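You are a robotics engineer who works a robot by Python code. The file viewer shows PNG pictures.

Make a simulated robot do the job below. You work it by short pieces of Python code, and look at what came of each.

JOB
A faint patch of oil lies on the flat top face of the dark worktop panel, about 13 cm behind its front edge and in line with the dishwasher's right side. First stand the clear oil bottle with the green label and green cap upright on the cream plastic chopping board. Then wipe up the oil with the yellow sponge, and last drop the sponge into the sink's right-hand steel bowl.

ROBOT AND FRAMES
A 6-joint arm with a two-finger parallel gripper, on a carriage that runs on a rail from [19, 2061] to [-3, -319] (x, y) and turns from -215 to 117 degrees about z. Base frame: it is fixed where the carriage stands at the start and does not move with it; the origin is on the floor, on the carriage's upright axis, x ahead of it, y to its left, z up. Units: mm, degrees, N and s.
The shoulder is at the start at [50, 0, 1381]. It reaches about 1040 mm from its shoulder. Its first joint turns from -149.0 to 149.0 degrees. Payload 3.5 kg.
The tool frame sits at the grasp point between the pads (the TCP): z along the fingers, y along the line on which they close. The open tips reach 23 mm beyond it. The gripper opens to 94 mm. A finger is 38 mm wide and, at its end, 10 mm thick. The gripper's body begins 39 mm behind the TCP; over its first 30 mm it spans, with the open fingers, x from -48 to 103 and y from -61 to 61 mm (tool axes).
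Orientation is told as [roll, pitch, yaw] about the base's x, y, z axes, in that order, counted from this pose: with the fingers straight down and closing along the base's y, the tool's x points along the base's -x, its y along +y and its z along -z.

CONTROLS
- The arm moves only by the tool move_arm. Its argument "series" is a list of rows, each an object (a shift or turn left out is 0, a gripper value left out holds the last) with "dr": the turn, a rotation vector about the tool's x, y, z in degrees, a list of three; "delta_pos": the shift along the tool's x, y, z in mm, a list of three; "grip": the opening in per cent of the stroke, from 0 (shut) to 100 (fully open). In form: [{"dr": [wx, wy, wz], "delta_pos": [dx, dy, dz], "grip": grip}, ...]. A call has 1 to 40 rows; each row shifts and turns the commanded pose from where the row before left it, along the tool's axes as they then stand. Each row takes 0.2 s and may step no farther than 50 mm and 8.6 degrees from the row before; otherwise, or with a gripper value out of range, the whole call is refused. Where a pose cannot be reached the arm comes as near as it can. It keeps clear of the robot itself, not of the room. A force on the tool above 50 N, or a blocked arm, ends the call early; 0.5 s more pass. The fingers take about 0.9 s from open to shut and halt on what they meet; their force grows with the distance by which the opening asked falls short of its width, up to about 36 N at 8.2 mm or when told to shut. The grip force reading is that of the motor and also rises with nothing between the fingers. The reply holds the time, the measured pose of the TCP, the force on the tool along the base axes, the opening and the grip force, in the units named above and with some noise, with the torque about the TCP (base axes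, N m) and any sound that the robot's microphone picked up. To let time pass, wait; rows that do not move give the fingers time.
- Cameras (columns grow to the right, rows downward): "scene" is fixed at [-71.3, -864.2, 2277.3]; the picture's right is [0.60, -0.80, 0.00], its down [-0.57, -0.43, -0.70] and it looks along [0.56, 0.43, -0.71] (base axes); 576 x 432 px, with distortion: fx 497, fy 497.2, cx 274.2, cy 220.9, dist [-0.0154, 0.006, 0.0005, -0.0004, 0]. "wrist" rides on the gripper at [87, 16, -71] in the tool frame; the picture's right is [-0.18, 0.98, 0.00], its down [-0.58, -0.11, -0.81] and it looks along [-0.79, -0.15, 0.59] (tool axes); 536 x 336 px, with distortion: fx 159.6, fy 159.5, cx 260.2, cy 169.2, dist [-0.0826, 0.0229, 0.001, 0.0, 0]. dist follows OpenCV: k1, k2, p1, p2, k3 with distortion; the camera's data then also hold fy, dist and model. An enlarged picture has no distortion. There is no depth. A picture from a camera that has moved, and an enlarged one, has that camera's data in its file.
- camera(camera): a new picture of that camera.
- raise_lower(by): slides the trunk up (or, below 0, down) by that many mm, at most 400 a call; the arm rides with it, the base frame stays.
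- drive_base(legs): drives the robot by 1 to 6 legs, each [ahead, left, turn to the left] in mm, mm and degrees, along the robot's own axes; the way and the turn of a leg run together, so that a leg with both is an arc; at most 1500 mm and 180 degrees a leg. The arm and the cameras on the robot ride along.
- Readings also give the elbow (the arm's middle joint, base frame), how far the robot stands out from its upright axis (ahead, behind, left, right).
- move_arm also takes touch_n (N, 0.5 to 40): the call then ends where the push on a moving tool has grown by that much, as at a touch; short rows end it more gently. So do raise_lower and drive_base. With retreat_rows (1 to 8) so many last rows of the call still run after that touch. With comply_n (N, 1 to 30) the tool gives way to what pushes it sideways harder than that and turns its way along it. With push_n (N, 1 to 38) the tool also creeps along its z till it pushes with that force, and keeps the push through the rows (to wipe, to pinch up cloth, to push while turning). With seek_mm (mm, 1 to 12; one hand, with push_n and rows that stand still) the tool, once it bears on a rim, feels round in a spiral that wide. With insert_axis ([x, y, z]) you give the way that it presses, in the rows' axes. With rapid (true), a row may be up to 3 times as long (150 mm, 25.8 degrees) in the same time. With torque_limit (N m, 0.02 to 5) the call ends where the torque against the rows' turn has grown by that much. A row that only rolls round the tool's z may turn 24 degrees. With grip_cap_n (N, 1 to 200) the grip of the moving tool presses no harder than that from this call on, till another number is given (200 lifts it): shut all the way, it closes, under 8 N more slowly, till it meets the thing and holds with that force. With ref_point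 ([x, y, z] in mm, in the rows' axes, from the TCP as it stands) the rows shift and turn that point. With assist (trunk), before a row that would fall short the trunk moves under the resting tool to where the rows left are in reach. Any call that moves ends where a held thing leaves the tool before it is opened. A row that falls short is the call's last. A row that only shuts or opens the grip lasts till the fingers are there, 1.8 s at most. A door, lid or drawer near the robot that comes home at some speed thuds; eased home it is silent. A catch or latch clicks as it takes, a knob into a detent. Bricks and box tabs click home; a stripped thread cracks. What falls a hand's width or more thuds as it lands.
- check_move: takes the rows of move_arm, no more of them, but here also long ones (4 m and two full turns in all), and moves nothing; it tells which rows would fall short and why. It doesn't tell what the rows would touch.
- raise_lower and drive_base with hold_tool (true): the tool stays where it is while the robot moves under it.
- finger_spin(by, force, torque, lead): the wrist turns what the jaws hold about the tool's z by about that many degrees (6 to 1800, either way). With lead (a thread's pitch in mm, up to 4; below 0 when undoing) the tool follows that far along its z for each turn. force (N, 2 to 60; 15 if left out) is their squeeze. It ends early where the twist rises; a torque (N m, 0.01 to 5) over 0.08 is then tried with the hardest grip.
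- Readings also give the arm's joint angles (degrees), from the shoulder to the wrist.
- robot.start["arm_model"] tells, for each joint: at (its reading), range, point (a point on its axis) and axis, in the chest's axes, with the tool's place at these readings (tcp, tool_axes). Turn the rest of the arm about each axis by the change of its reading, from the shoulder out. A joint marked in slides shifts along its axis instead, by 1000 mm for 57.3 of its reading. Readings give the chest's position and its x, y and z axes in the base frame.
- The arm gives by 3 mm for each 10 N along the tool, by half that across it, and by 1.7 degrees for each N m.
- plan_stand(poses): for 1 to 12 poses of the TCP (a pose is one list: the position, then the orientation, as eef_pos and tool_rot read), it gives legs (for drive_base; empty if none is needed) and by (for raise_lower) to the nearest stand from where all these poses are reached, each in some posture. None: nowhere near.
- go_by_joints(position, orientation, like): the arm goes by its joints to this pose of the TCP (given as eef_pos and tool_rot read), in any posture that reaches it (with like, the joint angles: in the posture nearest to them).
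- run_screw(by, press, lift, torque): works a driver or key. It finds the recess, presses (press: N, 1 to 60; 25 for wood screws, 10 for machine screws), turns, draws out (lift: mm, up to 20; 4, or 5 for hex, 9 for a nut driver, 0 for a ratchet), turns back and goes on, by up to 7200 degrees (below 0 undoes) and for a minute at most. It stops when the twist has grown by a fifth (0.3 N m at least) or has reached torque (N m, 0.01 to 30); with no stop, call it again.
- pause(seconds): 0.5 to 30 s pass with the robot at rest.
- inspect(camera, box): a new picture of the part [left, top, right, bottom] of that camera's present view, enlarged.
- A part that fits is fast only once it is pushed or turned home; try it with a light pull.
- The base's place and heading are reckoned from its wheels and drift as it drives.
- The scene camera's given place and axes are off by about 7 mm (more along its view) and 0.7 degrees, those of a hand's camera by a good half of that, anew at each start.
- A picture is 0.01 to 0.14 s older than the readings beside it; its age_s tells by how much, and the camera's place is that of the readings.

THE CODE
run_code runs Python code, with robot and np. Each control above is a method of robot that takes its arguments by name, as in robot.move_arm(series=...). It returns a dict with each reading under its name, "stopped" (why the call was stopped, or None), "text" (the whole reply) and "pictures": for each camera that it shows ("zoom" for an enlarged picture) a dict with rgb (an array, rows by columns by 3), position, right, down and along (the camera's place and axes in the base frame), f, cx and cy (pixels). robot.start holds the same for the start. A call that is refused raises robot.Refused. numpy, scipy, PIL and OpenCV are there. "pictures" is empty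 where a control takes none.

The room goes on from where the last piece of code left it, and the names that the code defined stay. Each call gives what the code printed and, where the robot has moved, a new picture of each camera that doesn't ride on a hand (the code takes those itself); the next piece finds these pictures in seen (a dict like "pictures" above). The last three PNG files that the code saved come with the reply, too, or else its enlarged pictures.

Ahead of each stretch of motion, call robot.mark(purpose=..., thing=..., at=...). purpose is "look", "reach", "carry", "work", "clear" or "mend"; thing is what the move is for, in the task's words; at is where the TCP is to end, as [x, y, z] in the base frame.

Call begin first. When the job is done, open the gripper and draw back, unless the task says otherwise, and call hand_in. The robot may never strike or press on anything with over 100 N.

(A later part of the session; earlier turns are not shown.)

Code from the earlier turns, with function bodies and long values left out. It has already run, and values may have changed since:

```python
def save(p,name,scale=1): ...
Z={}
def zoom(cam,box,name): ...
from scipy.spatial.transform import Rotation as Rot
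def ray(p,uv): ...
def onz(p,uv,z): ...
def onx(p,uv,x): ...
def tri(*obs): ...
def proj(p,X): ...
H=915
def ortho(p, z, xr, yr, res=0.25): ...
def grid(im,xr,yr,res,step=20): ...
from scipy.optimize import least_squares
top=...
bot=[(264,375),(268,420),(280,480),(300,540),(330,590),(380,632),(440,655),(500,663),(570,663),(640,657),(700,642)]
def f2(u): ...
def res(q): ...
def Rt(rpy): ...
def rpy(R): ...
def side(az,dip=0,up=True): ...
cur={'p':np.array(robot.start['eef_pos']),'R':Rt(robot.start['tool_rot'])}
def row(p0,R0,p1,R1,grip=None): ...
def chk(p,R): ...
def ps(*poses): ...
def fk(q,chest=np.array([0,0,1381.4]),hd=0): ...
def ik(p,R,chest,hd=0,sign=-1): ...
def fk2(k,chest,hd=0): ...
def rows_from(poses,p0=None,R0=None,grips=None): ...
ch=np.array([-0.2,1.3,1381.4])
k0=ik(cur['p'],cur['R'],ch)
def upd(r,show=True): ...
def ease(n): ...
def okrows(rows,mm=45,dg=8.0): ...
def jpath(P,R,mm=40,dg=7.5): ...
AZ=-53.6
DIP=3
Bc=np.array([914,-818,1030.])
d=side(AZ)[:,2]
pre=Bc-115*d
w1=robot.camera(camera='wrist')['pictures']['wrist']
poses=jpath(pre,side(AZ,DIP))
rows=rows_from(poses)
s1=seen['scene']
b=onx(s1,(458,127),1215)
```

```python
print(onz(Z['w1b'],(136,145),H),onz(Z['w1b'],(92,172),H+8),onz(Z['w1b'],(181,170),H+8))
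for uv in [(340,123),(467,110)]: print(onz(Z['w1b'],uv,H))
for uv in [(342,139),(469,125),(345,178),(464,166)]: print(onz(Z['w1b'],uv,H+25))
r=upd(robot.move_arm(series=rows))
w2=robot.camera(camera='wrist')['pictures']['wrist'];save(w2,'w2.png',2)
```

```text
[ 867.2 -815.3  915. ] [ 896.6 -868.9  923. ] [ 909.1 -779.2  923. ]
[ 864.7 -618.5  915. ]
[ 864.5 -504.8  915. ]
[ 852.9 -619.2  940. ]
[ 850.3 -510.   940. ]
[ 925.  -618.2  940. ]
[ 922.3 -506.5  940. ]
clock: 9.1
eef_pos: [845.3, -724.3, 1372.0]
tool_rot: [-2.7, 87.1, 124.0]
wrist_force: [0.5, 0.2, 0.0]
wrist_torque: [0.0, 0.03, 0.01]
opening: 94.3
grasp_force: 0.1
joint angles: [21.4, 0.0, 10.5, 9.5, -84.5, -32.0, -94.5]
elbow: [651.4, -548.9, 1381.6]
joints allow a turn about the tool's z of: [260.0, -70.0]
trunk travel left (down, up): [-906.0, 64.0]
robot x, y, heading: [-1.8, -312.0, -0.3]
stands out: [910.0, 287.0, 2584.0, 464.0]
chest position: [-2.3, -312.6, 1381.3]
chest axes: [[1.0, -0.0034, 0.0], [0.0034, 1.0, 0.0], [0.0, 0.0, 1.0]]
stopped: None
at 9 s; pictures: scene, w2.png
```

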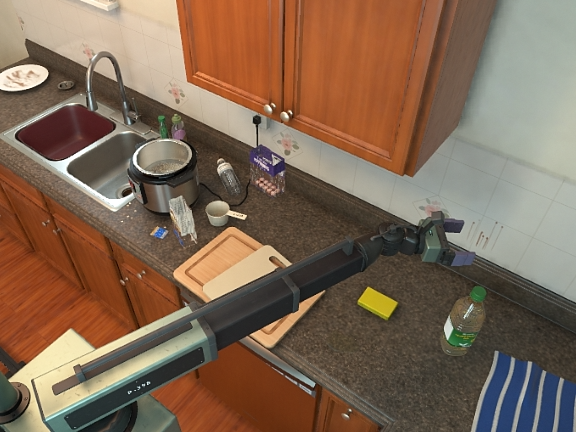

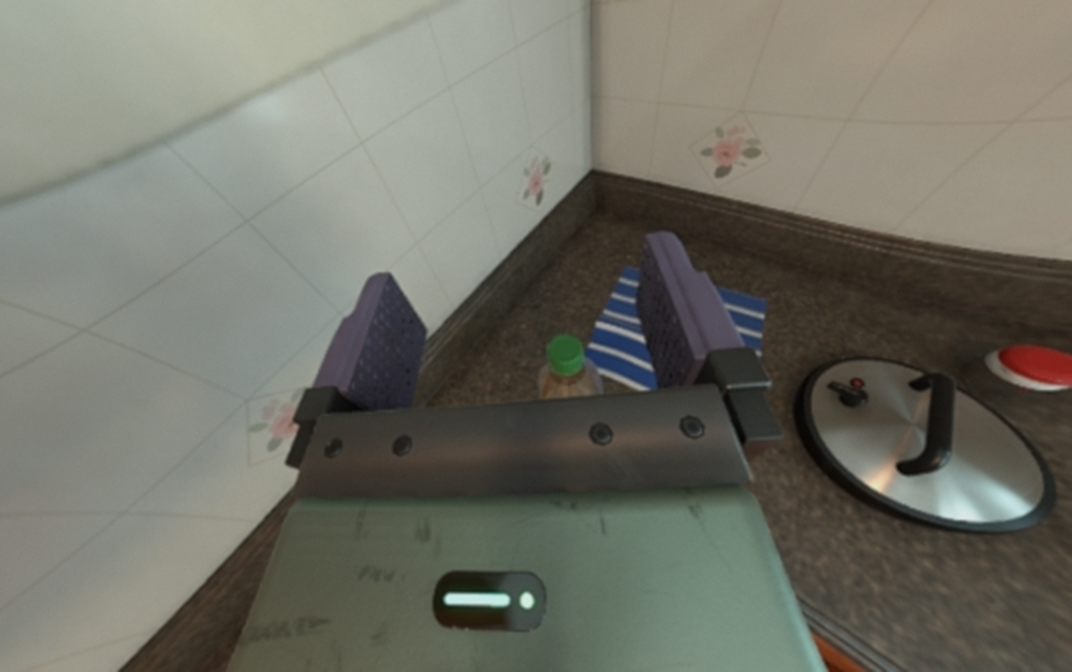

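```python
p=zoom('wrist',[245,150,325,205],'w2z')
zoom('scene',[400,195,490,280],'zg')
```

```text
w2z (332, 536, 3) {'position': array([ 793.6, -681.3, 1462.9]), 'right': array([-0.8, -0.6, -0.2]), 'down': array([-0.4,  0.7, -0.5]), 'along': array([ 0.4, -0.4, -0.8]), 'f': 946.9, 'cx': 117.6, 'cy': 115.9, 'age_s': 0.034}
zg (435, 576, 3) {'position': array([ -71.3, -864.2, 2277.3]), 'right': array([ 0.6, -0.8,  0. ]), 'down': array([-0.6, -0.4, -0.7]), 'along': array([ 0.6,  0.4, -0.7]), 'f': 2538.2, 'cx': -586.7, 'cy': 132.8, 'age_s': 0.084}
at 9 s; pictures: w2z.png, zg.png
```

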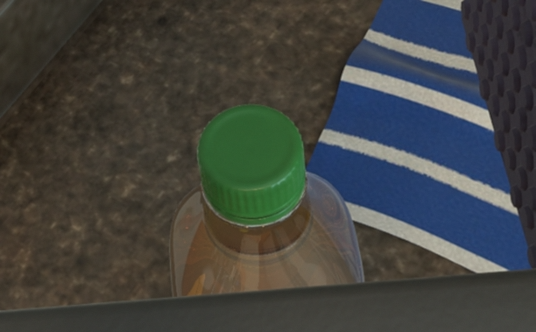

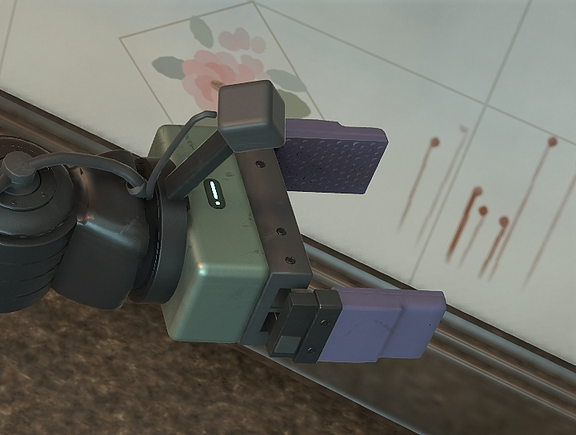

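```python
X,e=tri((Z['w2z'],(249,147)),(Z['zb2'],(350,59)));print('cap',X,e)
for z in (1175,1185,1195): print(onz(Z['w2z'],(249,147),z))
for t in ([19,-47,23],[-19,-47,23],[19,47,23],[19,57,23],[-19,57,23]):
    print(t,proj(Z['zg'],cur['p']+cur['R']@t),proj(w2,cur['p']+cur['R']@t)*2)
print('gap ahead',(X-cur['p'])@d)
```

```text
cap [ 900.3 -814.4 1193.1] [6.4, 6.4]
[ 902.  -817.5 1175. ]
[ 898.2 -812.7 1185. ]
[ 894.5 -808.  1195. ]
[19, -47, 23] [[370.4 158.5]] [[390.7 264.2]]
[-19, -47, 23] [[346.1 211.4]] [[430.7 325.7]]
[19, 47, 23] [[422.8 305. ]] [[649.5 224. ]]
[19, 57, 23] [[428.7 321.5]] [[679.9 219.9]]
[-19, 57, 23] [[401.5 374. ]] [[662.  297.4]]
gap ahead 105.0919015597195
at 9 s; pictures: none, as the robot has not moved
```

```python
a1=ray(Z['zg'],(396+18,232-16))[1];a2=ray(Z['zg'],(396,232))[1]
Rc=Rot.from_rotvec(np.cross(a1,a2)).as_matrix()
def fix(p):
    q=dict(p)
    for k in('right','down','along'): q[k]=Rc@p[k]
    return q
print('cap',tri((Z['w2z'],(249,147)),(fix(Z['zb2']),(350,59))))
r=upd(robot.raise_lower(by=-340))
w3=robot.camera(camera='wrist')['pictures']['wrist'];save(w3,'w3.png',2)
p=zoom('wrist',[180,20,360,205],'w3z');save(p,'w3z.png',2)
```

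```text
cap (array([ 899. , -813.6, 1184. ]), [0.4, 0.4])
clock: 13.2
eef_pos: [845.6, -724.8, 1032.9]
tool_rot: [-3.2, 87.3, 123.4]
wrist_force: [0.1, 0.6, 0.2]
wrist_torque: [-0.01, -0.02, -0.02]
opening: 94.3
grasp_force: 0.0
joint angles: [21.3, 0.0, 10.5, 9.5, -84.8, -32.1, -94.2]
elbow: [651.1, -548.0, 1040.0]
trunk travel left (down, up): [-566.0, 404.0]
robot x, y, heading: [-1.8, -312.0, -0.3]
stands out: [911.0, 287.0, 2584.0, 463.0]
chest position: [-1.7, -312.1, 1041.3]
chest axes: [[1.0, -0.0034, -0.0001], [0.0034, 1.0, 0.0], [0.0001, 0.0, 1.0]]
stopped: None
w3z (332, 536, 3) {'position': array([ 794.3, -681. , 1122.1]), 'right': array([-0.8, -0.6, -0.2]), 'down': array([-0.4,  0.7, -0.5]), 'along': array([ 0.4, -0.4, -0.8]), 'f': 266.7, 'cx': 250.0, 'cy': 269.8, 'age_s': 0.028}
at 13 s; pictures: scene, w3.png, w3z.png
```

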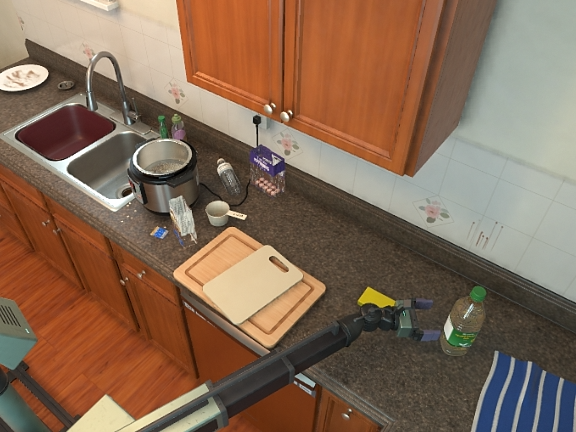

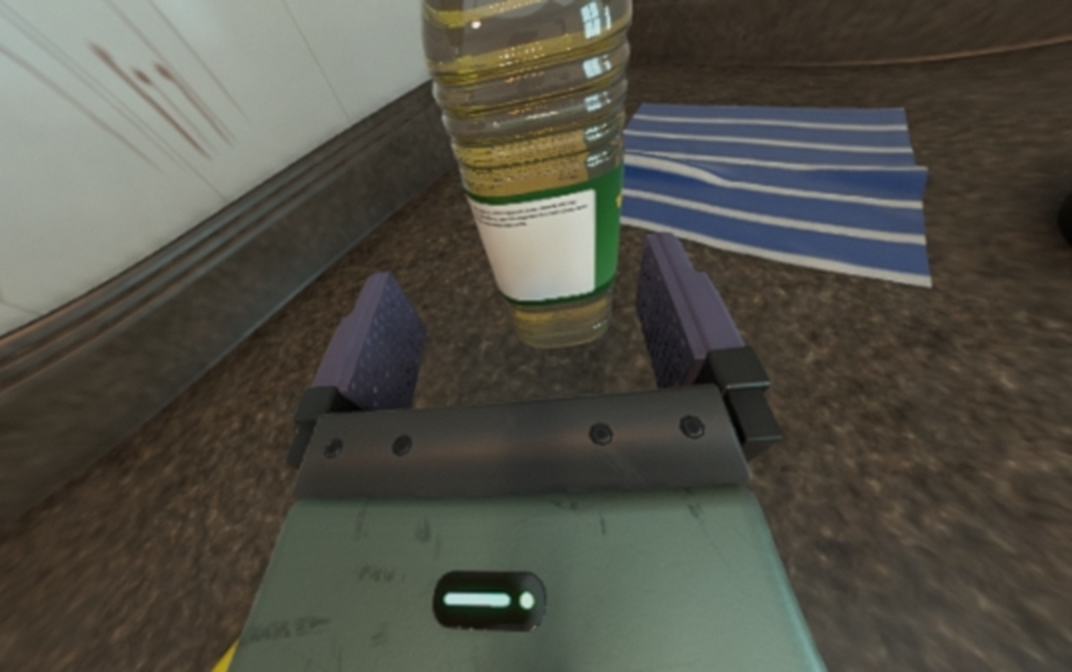

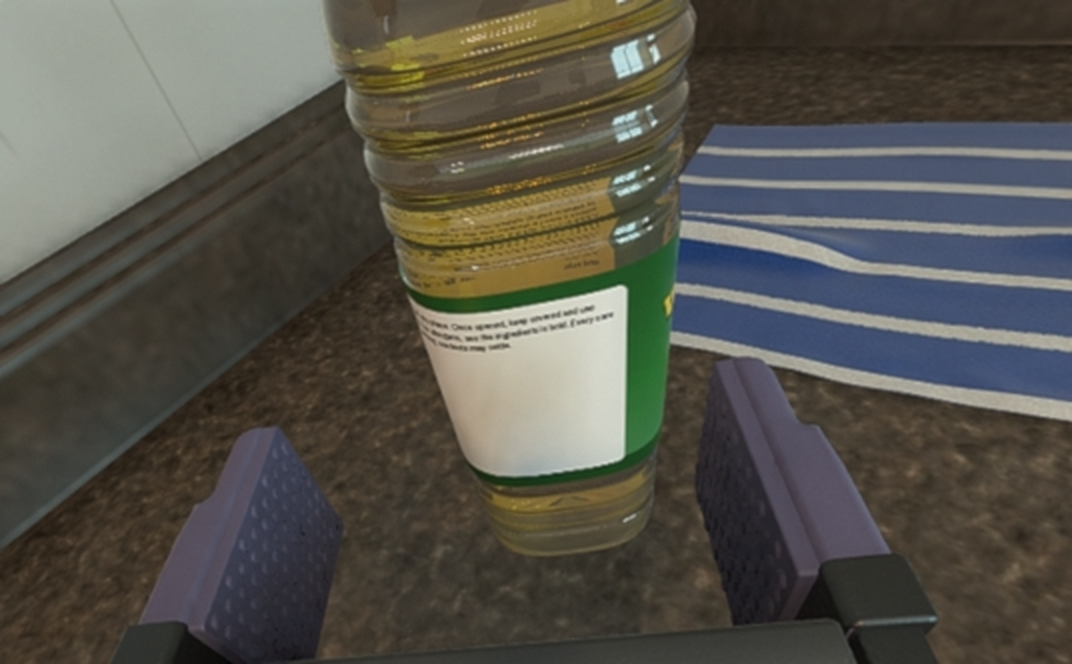

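```python
p=zoom('scene',[395,283,495,358],'zg2');save(p,'zg2.png',2)
p=zoom('wrist',[160,125,230,210],'fl');save(p,'fl.png',2)
p=zoom('wrist',[305,105,385,200],'fr');save(p,'fr.png',2)
```

```text
zg2 (435, 576, 3) {'position': array([ -71.3, -864.2, 2277.3]), 'right': array([ 0.6, -0.8,  0. ]), 'down': array([-0.6, -0.4, -0.7]), 'along': array([ 0.6,  0.4, -0.7]), 'f': 2840.5, 'cx': -691.3, 'cy': -353.1, 'age_s': 0.078}
fl (332, 536, 3) {'position': array([ 794.3, -681. , 1122.1]), 'right': array([-0.8, -0.6, -0.2]), 'down': array([-0.4,  0.7, -0.5]), 'along': array([ 0.4, -0.4, -0.8]), 'f': 600.4, 'cx': 520.5, 'cy': 173.0, 'age_s': 0.028}
fr (332, 536, 3) {'position': array([ 794.3, -681. , 1122.1]), 'right': array([-0.8, -0.6, -0.2]), 'down': array([-0.4,  0.7, -0.5]), 'along': array([ 0.4, -0.4, -0.8]), 'f': 527.9, 'cx': -25.2, 'cy': 225.2, 'age_s': 0.028}
at 13 s; pictures: zg2.png, fl.png, fr.png
```

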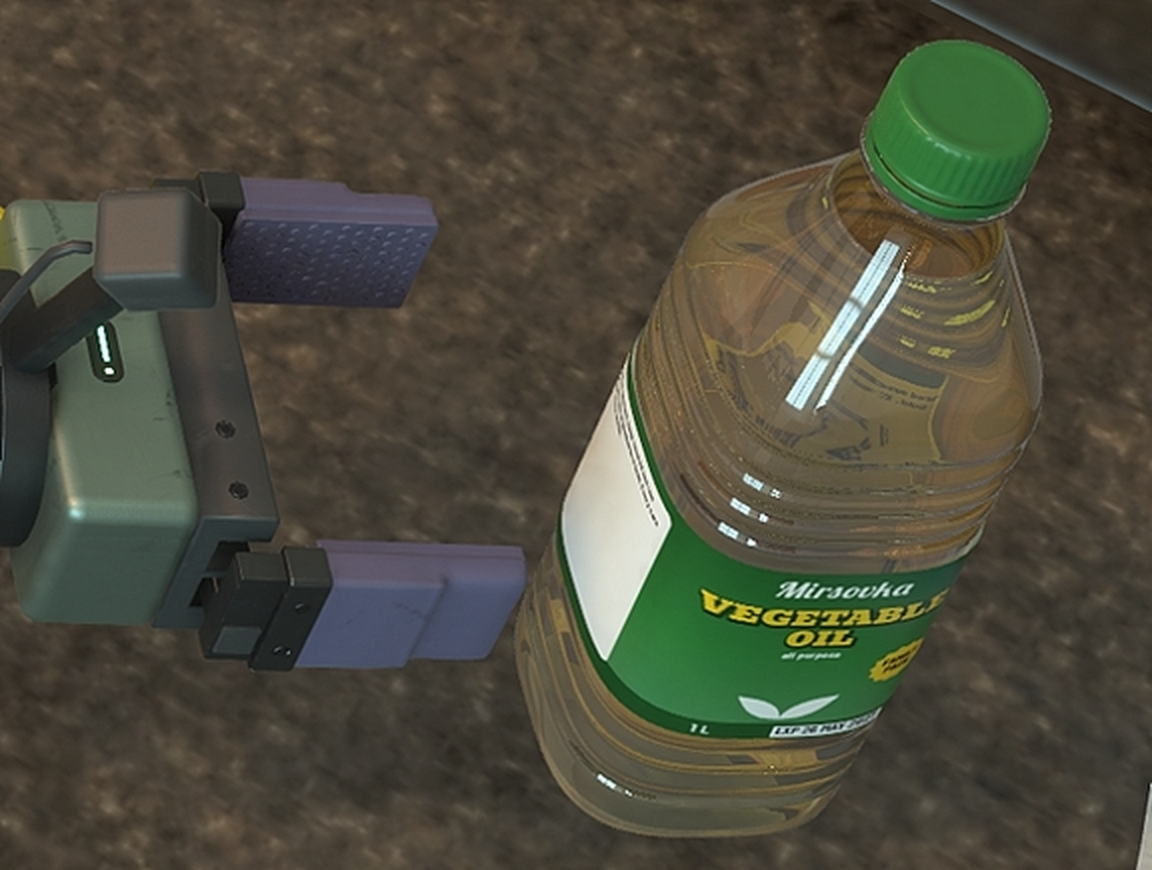

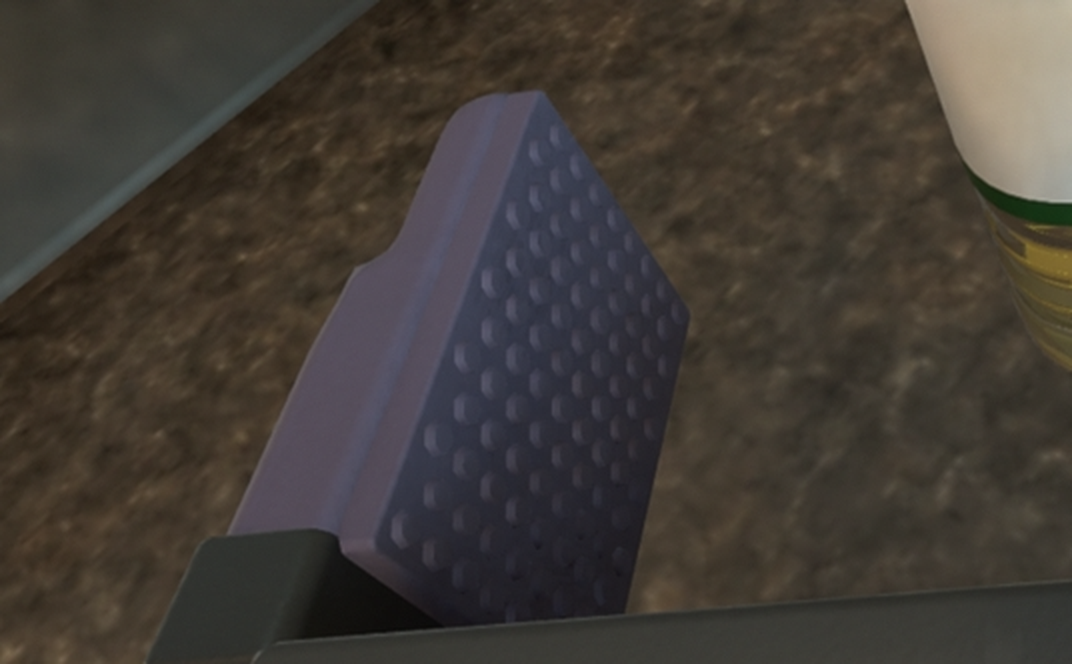

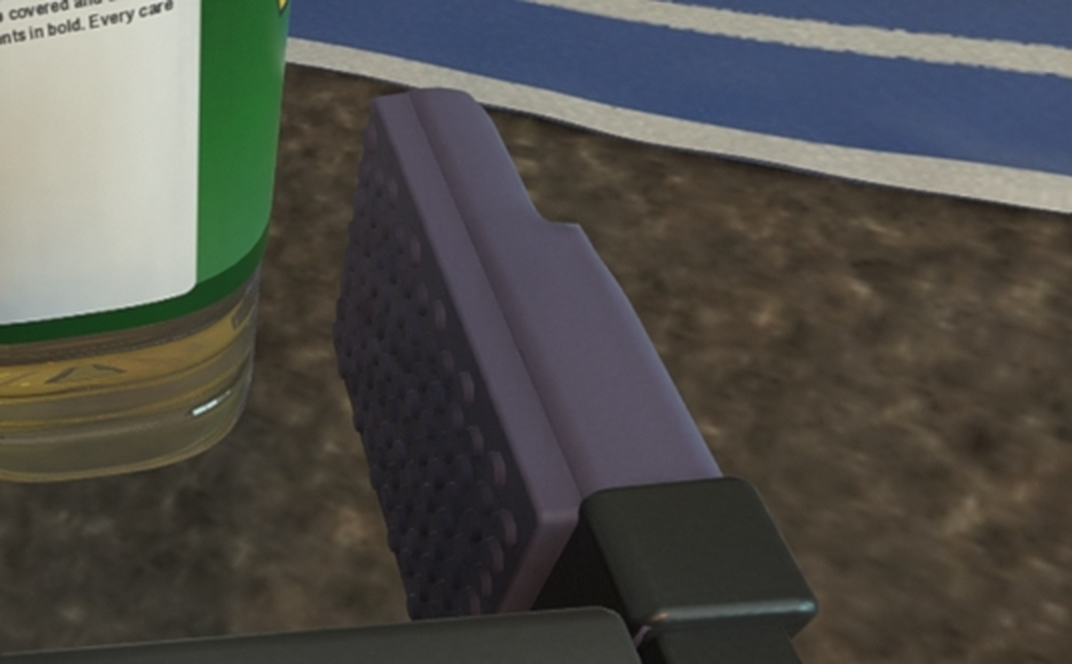

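```python
def adj(p,rv,dp):
    q=dict(p);M=Rot.from_rotvec(rv,degrees=True).as_matrix()
    for k in('right','down','along'): q[k]=M@p[k]
    q['position']=p['position']+dp
    return q
wtop=[(408,286),(425,296),(460,298),(520,291),(580,278),(630,263),(660,249),(677,237)]
wbot=[(472,470),(485,482),(515,486),(560,482),(605,473),(635,462),(652,448)]
wbase=[(510,549),(545,555),(590,551),(620,544)]
sbase=[(560,795),(610,828),(680,838),(760,835),(810,820)]
def pj(p,X):
    X=np.array(X)-p['position'];c=np.array([X@p['right'],X@p['down'],X@p['along']]);return np.array([c[0]/c[2]*p['f']+p['cx'],c[1]/c[2]*p['f']+p['cy']]),c[2]/p['f']
def res2(q):
    cx,cy,a,n,th,z1,z2,zc,wx,tz,rz,hg=q[:12];wr,wp,sr,sp=q[12:15],q[15:18],q[18:21],q[21:24]
    W=lambda k:adj(Z[k],wr,wp);S=lambda k:adj(Z[k],sr,sp)
    c,s_=np.cos(np.radians(th)),np.sin(np.radians(th));out=[]
    def se(P):
        P=P[:2]-[cx,cy];x=c*P[0]+s_*P[1]; y=-s_*P[0]+c*P[1]
        return ((abs(x/a)**n+abs(y/a)**n)**(1/n)-1)*a
    for cam,pts,z in((S('zb3'),top,z1),(S('zb3'),bot,z2),(W('w3z'),wtop,z1),(W('w3z'),wbot,z2)):
        for u in pts: out.append(se(onz(cam,f2(u),z))/0.5)
    for u in [(412,305),(440,385),(466,458),(677,260),(668,360),(661,425)]:
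        out.append(min(se(onz(W('w3z'),f2(u),z)) for z in np.arange(930,1080,2.))/0.4)
    for cam,u,t in [(W('fl'),(541,91),[wx,-hg,tz]),(W('fl'),(690,314),[-wx,-hg,tz]),(W('fl'),(375,543),[wx,-hg,rz]),(W('fr'),(373,98),[wx,hg,tz]),(W('fr'),(333,335),[-wx,hg,tz]),(W('fr'),(540,519),[wx,hg,rz]),
                    (S('zg2'),(438,225),[wx,-hg,tz]),(S('zg2'),(400,307),[-wx,-hg,tz]),(S('zg2'),(521,546),[wx,hg,tz]),(S('zg2'),(318,541),[wx,hg,rz])]:
        v,sc=pj(cam,cur['p']+cur['R']@t);out+=list((v-f2(u))*sc/0.4)
    for cam,u in [(S('zb2'),(350,59)),(W('w2z'),(249,147))]:
        v,sc=pj(cam,[cx,cy,zc]);out+=list((v-u)*sc/1.0)
    for ua,ub in [((671,522),(627,285)),((606,662),(624,459))]:
        out.append(tri0((S('zg2'),f2(ua)),(W('w3z'),f2(ub)))/0.6)
    out+=[(wx-18.5)/1,(tz-22.5)/1,(hg-47.3)/.5]+list(wr/.35)+list(wp/2.5)+list(sr/.5)+list(sp/6)
    return np.array(out)
def tri0(A,B):
    o1,v1=ray(*A);o2,v2=ray(*B);n=np.cross(v1,v2);return (o2-o1)@n/np.linalg.norm(n)
q0=[900,-814,41.5,3.1,-53.6,1044,966,1184,18.5,22.5,-23,47.3]+[0]*12
F=least_squares(res2,q0,diff_step=None);np.set_printoptions(precision=2)
print(F.x,np.std(F.fun));q=F.x
wr,wp,sr,sp=q[12:15],q[15:18],q[18:21],q[21:24]
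wr_t,wp_t=cur['R'].T@wr,cur['R'].T@wp
print('bottle in tool',cur['R'].T@(np.array([q[0],q[1],1028])-cur['p']))
SC=lambda p:adj(p,sr,sp)
WC=lambda p,R:adj(p,R@wr_t,R@wp_t)
R0=Rt([0,0,0])
for a,b in [((316,113),(469,125)),((427,172),(342,139)),((461,118),(345,178)),((353,61),(464,166))]:
    print(tri((SC(Z['zo']),a),(WC(Z['w1b'],R0),b)))
print('oil',tri((SC(Z['zo2']),(285,228)),(WC(Z['wo'],R0),(208,152))))
print('cream',tri((SC(Z['zc']),(448,180)),(WC(Z['wo'],R0),(451,226))),tri((SC(Z['zc1']),(250,327)),(WC(Z['wc'],R0),(165,90))),tri((SC(Z['zc1']),(146,216)),(WC(Z['wc'],R0),(360,92))))
```

```text
[ 896.09 -815.71   40.54    3.14  -52.04 1048.91  971.   1188.65   18.4
   22.65  -28.16   47.8    -0.21    0.21   -0.02   -1.59   -0.88    4.67
   -0.07    0.23    0.      0.2     4.19   -7.49] 0.6738322053149117
bottle in tool [ -0.01  13.68 103.21]
(array([ 840.66, -506.23,  942.72]), [0.0, 0.0])
(array([ 845.93, -614.48,  941.32]), [0.0, 0.0])
(array([ 912.6 , -612.82,  944.25]), [0.6, 0.6])
(array([ 910.59, -503.39,  943.41]), [0.6, 0.6])
oil (array([ 701.66, -535.92,  910.58]), [0.3, 0.3])
cream (array([ 816.88, -308.48,  949.87]), [1.1, 1.1]) (array([ 538.36, -252.32,  945.81]), [0.0, 0.0]) (array([587.26, -58.94, 927.96]), [0.7, 0.7])
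at 13 s; pictures: none, as the robot has not moved
```

```python
Rg=side(-52.6,2.8);dg=side(-52.6)[:,2];lat=side(-52.6)[:,1]
Bc=np.array([896.3,-815.5,cur['p'][2]]);G=Bc-9*dg
D=G-cur['p'];fw,sd=D@dg,D@lat;print(fw,sd)
def slerp(Ra,Rb,t): return Ra@Rot.from_rotvec(Rot.from_matrix(Ra.T@Rb).as_rotvec()*t).as_matrix()
poses=[]
for a,b in [(.03,.2),(.12,.55),(.26,.88),(.44,1),(.63,1),(.8,1),(.93,1),(1,1)]:
    poses.append((cur['p']+dg*fw*a+lat*sd*b,slerp(cur['R'],Rg,b)))
robot.mark(purpose='reach',thing='clear oil bottle',at=[float(v) for v in G])
r=upd(robot.move_arm(series=rows_from(poses),touch_n=4))
w4=robot.camera(camera='wrist')['pictures']['wrist'];save(w4,'w4.png',2)
p=zoom('scene',[405,283,505,358],'zg3');save(p,'zg3.png',2)
```

```text
93.84736115653307 14.812167401756557
clock: 17.6
eef_pos: [890.1, -810.3, 1031.2]
tool_rot: [-3.2, 86.9, 123.8]
wrist_force: [-0.8, -0.2, -0.1]
wrist_torque: [0.0, -0.01, 0.03]
opening: 94.3
grasp_force: 0.1
joint angles: [25.7, 0.0, 12.6, 11.6, -83.3, -27.2, -95.8]
elbow: [696.2, -630.3, 1040.6]
joints allow a turn about the tool's z of: [260.0, -70.0]
trunk travel left (down, up): [-566.0, 404.0]
robot x, y, heading: [-1.8, -312.0, -0.3]
stands out: [955.0, 287.0, 2584.0, 548.0]
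chest position: [-1.7, -312.1, 1041.8]
chest axes: [[1.0, -0.0034, 0.0], [0.0034, 1.0, 0.0], [0.0, 0.0, 1.0]]
stopped: None
zg3 (435, 576, 3) {'position': array([ -71.3, -864.2, 2277.3]), 'right': array([ 0.6, -0.8,  0. ]), 'down': array([-0.57, -0.43, -0.7 ]), 'along': array([ 0.56,  0.43, -0.71]), 'f': 2838.1, 'cx': -748.0, 'cy': -352.7, 'age_s': 0.038}
at 18 s; pictures: scene, w4.png, zg3.png
```

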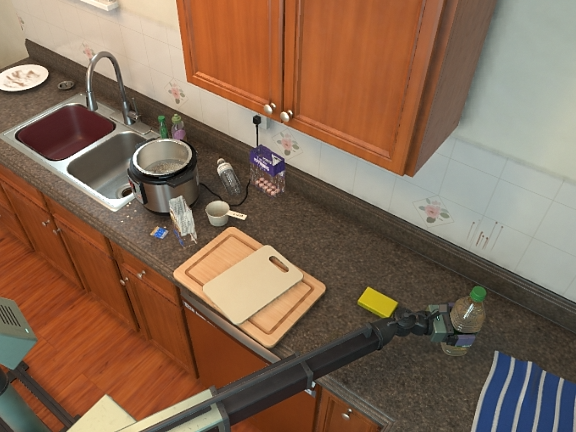

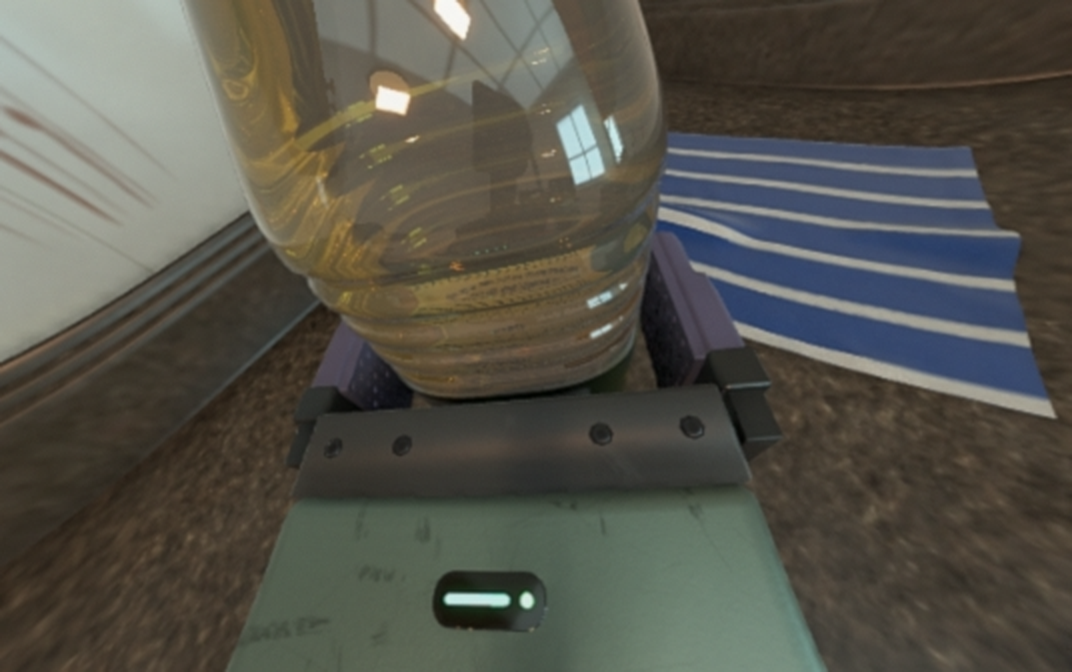

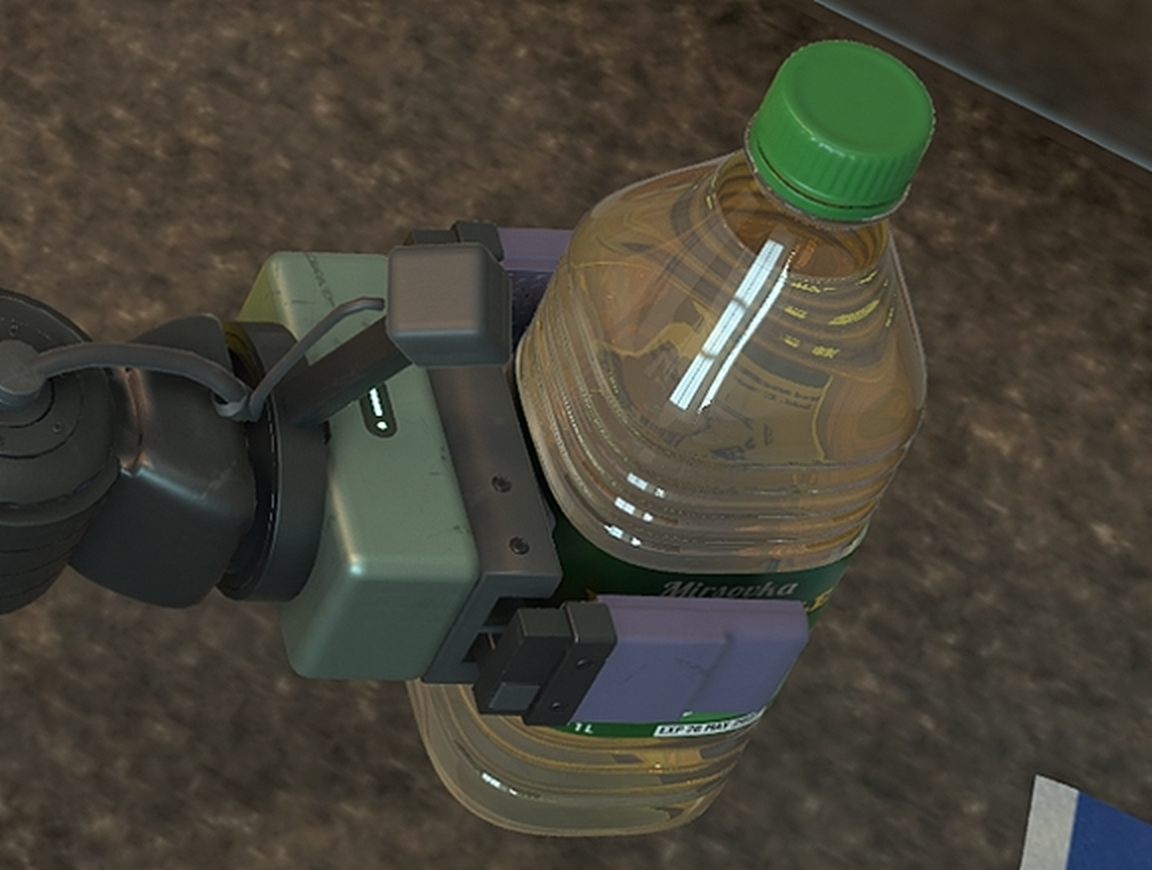

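```python
r=upd(robot.move_arm(series=[{'grip':0},{}],grip_cap_n=30))
Pgr,Rgr=cur['p'].copy(),cur['R'].copy()
if 70<r['opening']<88:
    robot.mark(purpose='carry',thing='clear oil bottle',at=[680.,-180.,1060.])
    r=upd(robot.raise_lower(by=75))
p=zoom('scene',[405,265,520,358],'zg4');save(p,'zg4.png',2)
for uv in [(340,86),(456,182),(250,334),(140,216)]: print(onz(SC(Z['zc1']),uv,946))
print(onz(SC(Z['zc1']),(285,218),946))
```

```text
clock: 18.8
eef_pos: [890.5, -810.1, 1031.2]
tool_rot: [-2.3, 87.1, 124.7]
wrist_force: [0.4, 0.1, -0.4]
mean force: [0.29, 0.26, 0.09]
wrist_torque: [0.02, 0.02, 0.08]
opening: 79.4
grasp_force: 28.9
joint angles: [25.7, 0.0, 12.6, 11.6, -83.4, -27.2, -95.8]
elbow: [696.2, -630.3, 1040.6]
joints allow a turn about the tool's z of: [260.0, -70.0]
trunk travel left (down, up): [-566.0, 404.0]
robot x, y, heading: [-1.8, -312.0, -0.3]
stands out: [949.0, 287.0, 2584.0, 543.0]
chest position: [-1.7, -312.1, 1041.8]
chest axes: [[1.0, -0.0035, 0.0], [0.0035, 1.0, 0.0], [0.0, 0.0, 1.0]]
stopped: None
clock: 20.3
eef_pos: [891.6, -809.9, 1105.8]
tool_rot: [-2.8, 86.9, 124.3]
wrist_force: [-0.5, -0.2, -8.6]
wrist_torque: [0.03, 0.05, 0.02]
opening: 79.4
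grasp_force: 28.8
joint angles: [25.7, 0.0, 12.6, 11.6, -83.5, -27.2, -95.6]
elbow: [695.9, -628.8, 1114.1]
trunk travel left (down, up): [-641.0, 329.0]
robot x, y, heading: [-1.8, -312.0, -0.3]
stands out: [950.0, 287.0, 2584.0, 544.0]
chest position: [-1.1, -313.5, 1115.6]
chest axes: [[1.0, -0.0034, -0.0007], [0.0034, 1.0, 0.0004], [0.0007, -0.0004, 1.0]]
stopped: None
zg4 (435, 576, 3) {'position': array([ -71.3, -864.2, 2277.3]), 'right': array([ 0.6, -0.8,  0. ]), 'down': array([-0.57, -0.43, -0.7 ]), 'along': array([ 0.56,  0.43, -0.71]), 'f': 2314.1, 'cx': -592.0, 'cy': -205.6, 'age_s': 0.07}
[ 859.22 -122.02  946.  ]
[ 823.29 -314.61  946.  ]
[ 531.82 -257.85  946.  ]
[574.19 -63.76 946.  ]
[ 668.47 -192.97  946.  ]
at 20 s; pictures: scene, zg4.png
```

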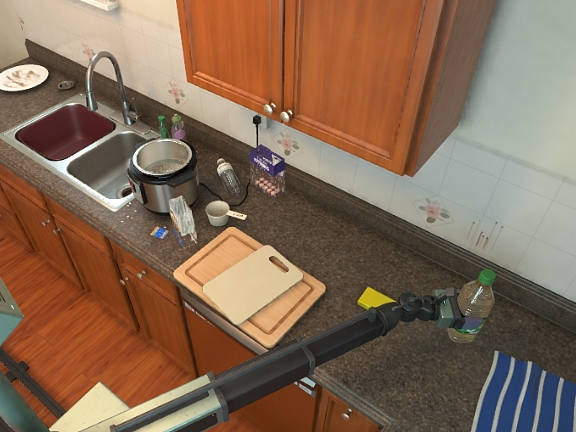

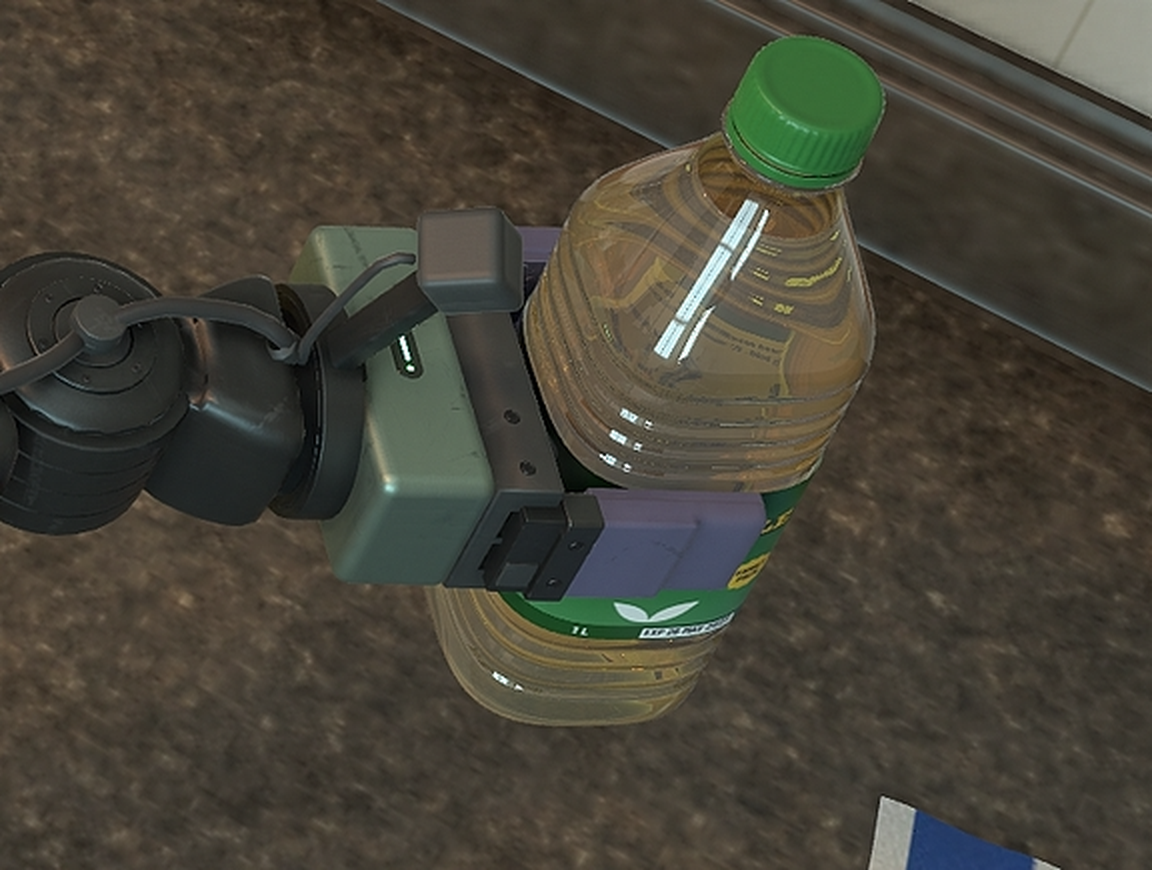

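```python
AZ2=-15
Rp=Rot.from_euler('z',AZ2+52.6,degrees=True).as_matrix()@side(-52.6,2.9);dp_=side(AZ2)[:,2]
Bp=np.array([703,-190,cur['p'][2]]);Pp=Bp-8*dp_
print(ik(Pp,Rp,cur['ch'],cur['hd']),ik(Pp-85*dp_,Rp,cur['ch'],cur['hd']))
poses=[(cur['p']+(Pp-cur['p'])*t,slerp(cur['R'],Rp,t)) for t in ease(24)]
rows=rows_from(poses);c=robot.check_move(series=rows)['text'];print(c,okrows(rows))
if c.startswith('every'):
    robot.mark(purpose='carry',thing='clear oil bottle',at=[float(Pp[0]),float(Pp[1]),1060.])
    r=upd(robot.move_arm(series=rows))
    p=zoom('scene',[170,170,340,350],'zp');save(p,'zp.png',2)
    w5=robot.camera(camera='wrist')['pictures']['wrist'];save(w5,'w5.png',2)
```

```text
[ -19.7   509.7   -84.89  -34.61  -94.21 1114.5 ] [ -25.95  442.29  -85.56  -40.84  -93.36 1114.5 ]
every row is in reach True
clock: 25.9
eef_pos: [694.3, -188.7, 1107.2]
tool_rot: [2.6, 86.7, 167.6]
wrist_force: [0.3, -0.7, -9.4]
wrist_torque: [0.05, 0.13, 0.01]
opening: 79.4
grasp_force: 28.7
joint angles: [-19.5, 0.0, 3.6, 2.7, -84.2, -34.4, -94.9]
elbow: [429.6, -178.9, 1118.0]
joints allow a turn about the tool's z of: [260.0, -70.0]
trunk travel left (down, up): [-641.0, 329.0]
robot x, y, heading: [-1.8, -312.0, -0.3]
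stands out: [733.0, 287.0, 2584.0, 219.0]
chest position: [-2.7, -311.8, 1116.1]
chest axes: [[1.0, -0.0034, -0.0005], [0.0034, 1.0, -0.0001], [0.0005, 0.0001, 1.0]]
stopped: None
zp (435, 576, 3) {'position': array([ -71.3, -864.2, 2277.3]), 'right': array([ 0.6, -0.8,  0. ]), 'down': array([-0.57, -0.43, -0.7 ]), 'along': array([ 0.56,  0.43, -0.71]), 'f': 1200.7, 'cx': 334.2, 'cy': 123.0, 'age_s': 0.084}
at 26 s; pictures: scene, zp.png, w5.png
```

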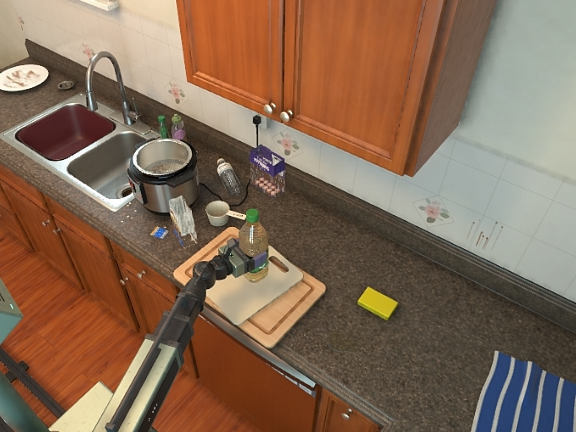

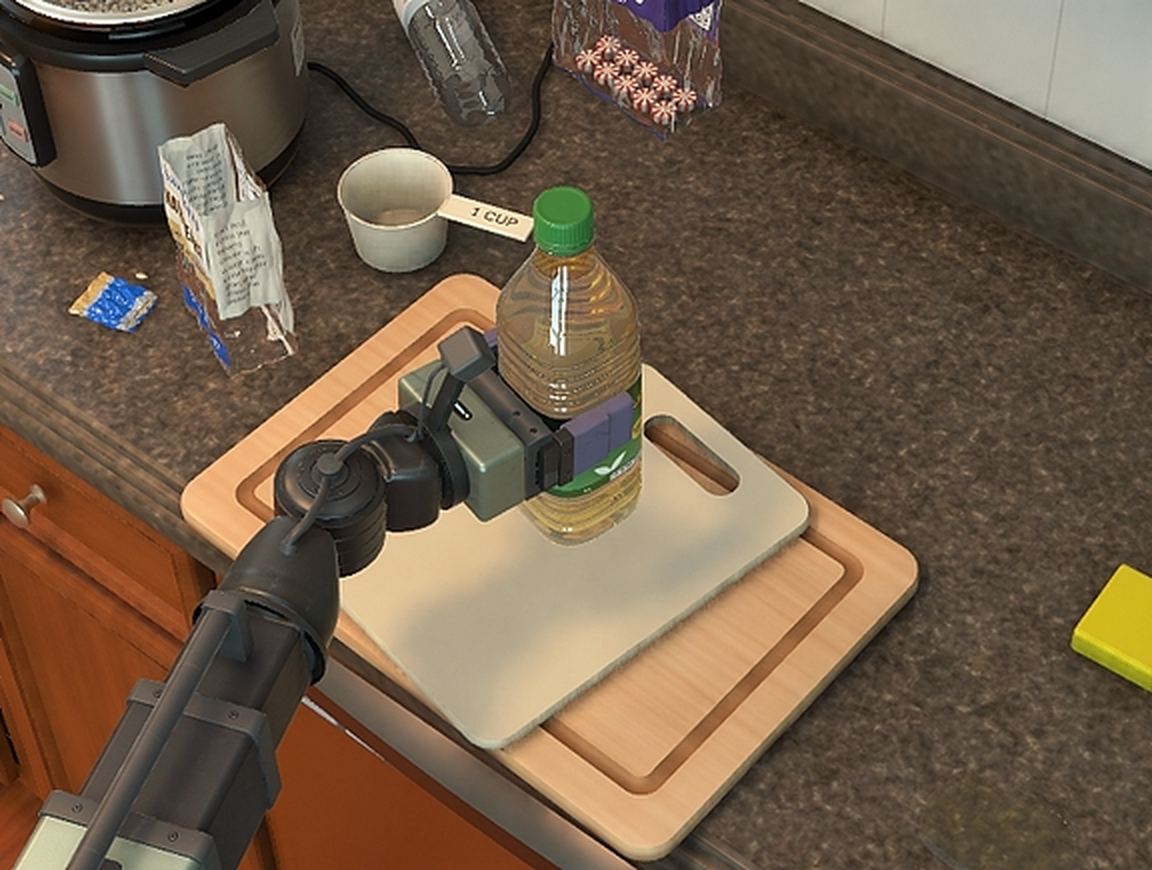

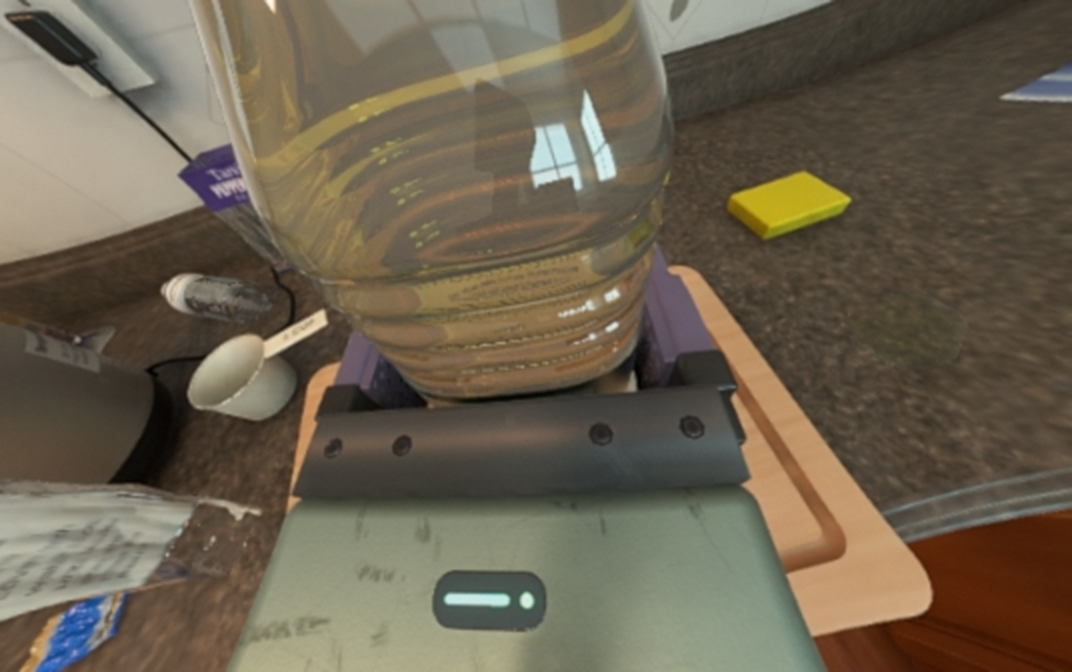

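```python
p=zoom('wrist',[345,70,500,200],'w5z');save(p,'w5z.png',2);R5=cur['R'].copy()
r=upd(robot.raise_lower(by=-56,touch_n=6))
p=zoom('scene',[170,170,340,350],'zp');save(p,'zp.png',2)
```

```text
w5z (332, 536, 3) {'position': array([ 628.3, -186.8, 1198.4]), 'right': array([-0.26, -0.95, -0.18]), 'down': array([-0.78,  0.32, -0.53]), 'along': array([ 0.56,  0.  , -0.83]), 'f': 376.9, 'cx': -135.9, 'cy': 254.2, 'age_s': 0.034}
clock: 29.5
eef_pos: [693.9, -188.0, 1060.3]
tool_rot: [2.6, 86.7, 167.5]
wrist_force: [0.2, -0.3, -9.0]
wrist_torque: [0.03, 0.11, -0.04]
opening: 79.4
grasp_force: 28.7
joint angles: [-19.6, 0.0, 3.6, 2.7, -84.1, -34.5, -95.0]
elbow: [435.3, -178.7, 1070.5]
trunk travel left (down, up): [-594.0, 376.0]
robot x, y, heading: [-1.8, -312.0, -0.3]
stands out: [733.0, 287.0, 2584.0, 218.0]
chest position: [-2.6, -312.6, 1070.2]
chest axes: [[1.0, -0.0034, -0.0004], [0.0034, 1.0, -0.0001], [0.0004, 0.0001, 1.0]]
stopped: the force on the tool changed by as much as was asked; the commanded pose is now the measured one
stopped: the force on the tool changed by as much as was asked; the commanded pose is now the measured one
zp (435, 576, 3) {'position': array([ -71.3, -864.2, 2277.3]), 'right': array([ 0.6, -0.8,  0. ]), 'down': array([-0.57, -0.43, -0.7 ]), 'along': array([ 0.56,  0.43, -0.71]), 'f': 1200.7, 'cx': 334.2, 'cy': 123.0, 'age_s': 0.033}
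at 29 s; pictures: scene, w5z.png, zp.png
```

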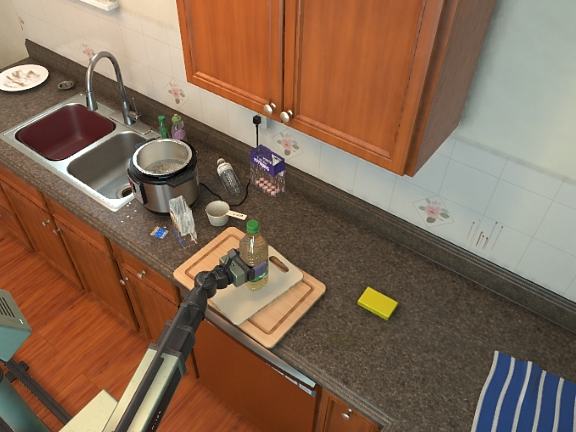

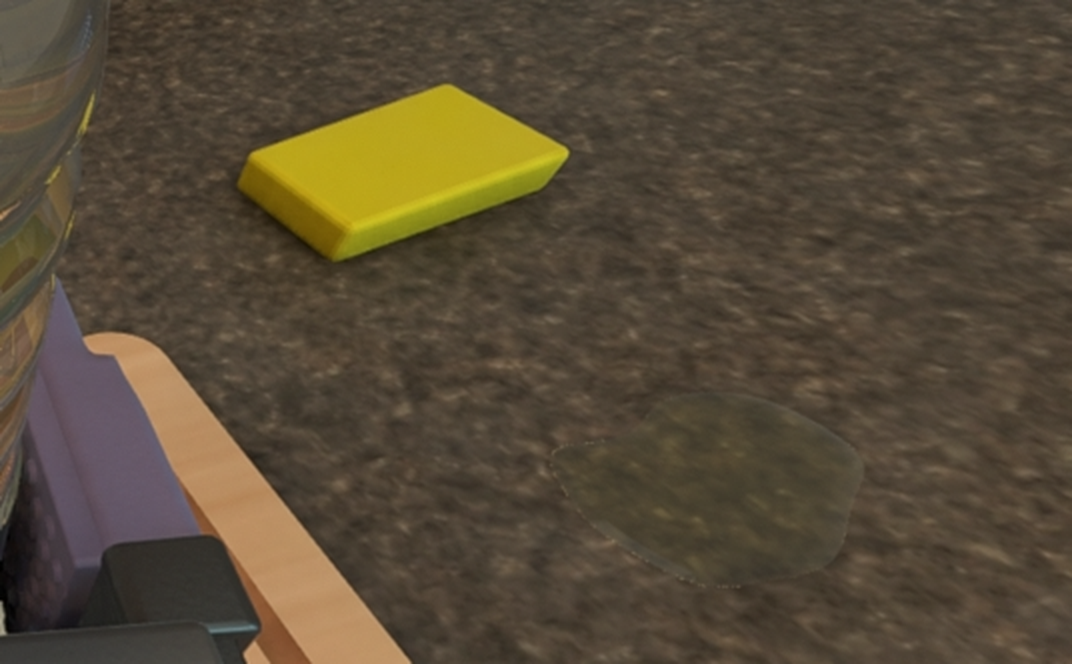

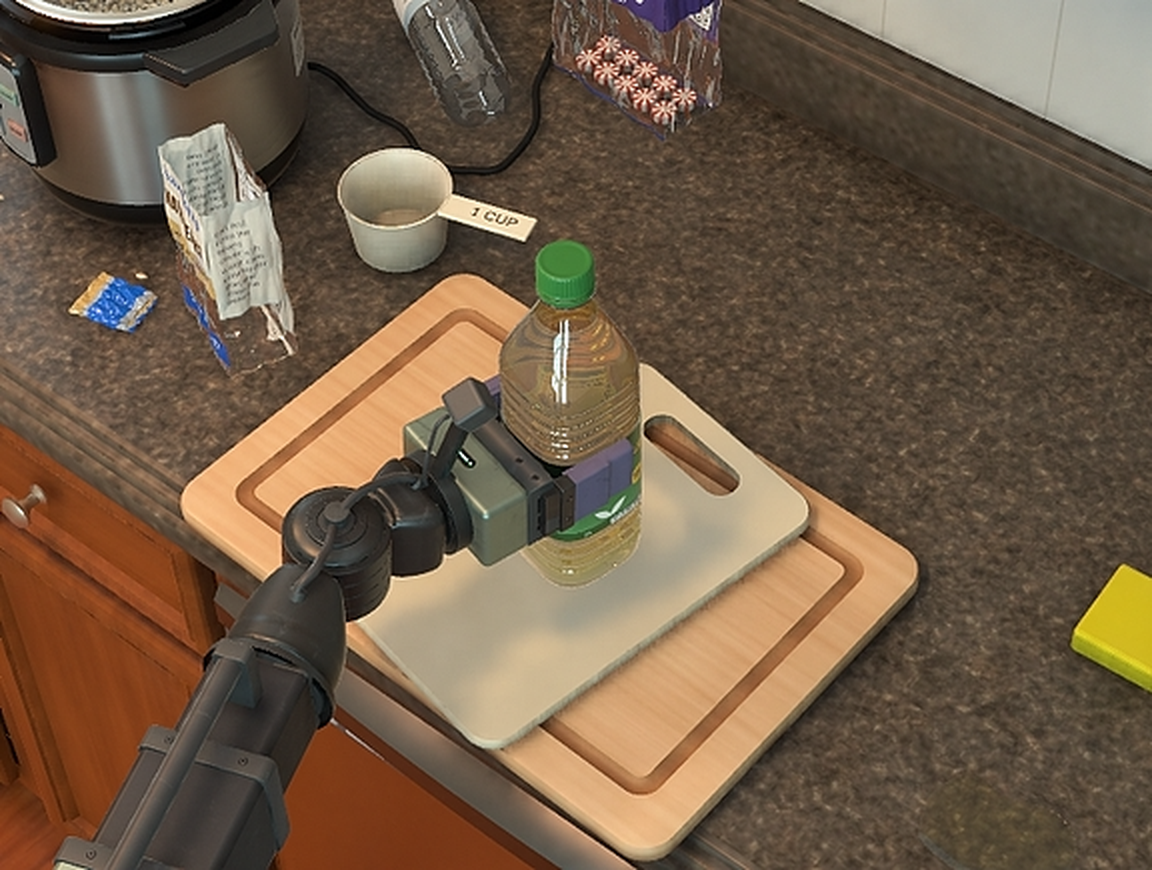

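```python
try:
    r=upd(robot.raise_lower(by=-2))
except robot.Refused as e: print('refused',e)
P5=WC(Z['w5z'],R5)
for a,b in [((316,113),(352,228)),((427,172),(569,151)),((461,118),(448,83)),((353,61),(248,155))]:
    print(tri((SC(Z['zo']),a),(P5,f2(b))))
for a,b in [((315,124),(337,262)),((424,183),(541,190))]:
    print('bot',tri((SC(Z['zo']),a),(P5,f2(b))))
print('oil corner',tri((SC(Z['zo2']),(357,298)),(P5,f2((862,460)))))
```

```text
clock: 30.1
eef_pos: [692.9, -188.3, 1059.1]
tool_rot: [-0.5, 87.0, 164.6]
wrist_force: [0.2, 0.6, -2.6]
wrist_torque: [0.1, -0.09, 0.03]
opening: 79.4
grasp_force: 28.9
joint angles: [-19.6, 0.0, 3.6, 2.7, -84.6, -34.4, -94.5]
elbow: [430.2, -174.4, 1067.8]
trunk travel left (down, up): [-592.0, 378.0]
robot x, y, heading: [-1.8, -312.0, -0.3]
stands out: [732.0, 287.0, 2584.0, 218.0]
chest position: [-2.4, -312.9, 1068.5]
chest axes: [[1.0, -0.0034, -0.0001], [0.0034, 1.0, 0.0], [0.0001, 0.0, 1.0]]
stopped: None
(array([ 848.73, -503.43,  933.53]), [1.5, 1.5])
(array([ 852.46, -612.85,  933.22]), [0.8, 0.8])
(array([ 920.65, -610.29,  934.35]), [0.5, 0.5])
(array([ 919.  , -501.03,  932.61]), [0.3, 0.3])
bot (array([ 848.26, -504.42,  915.66]), [0.0, 0.0])
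bot (array([ 852.31, -612.85,  914.12]), [0.5, 0.5])
oil corner (array([ 687.85, -585.29,  913.6 ]), [0.0, 0.0])
at 30 s; pictures: scene
```

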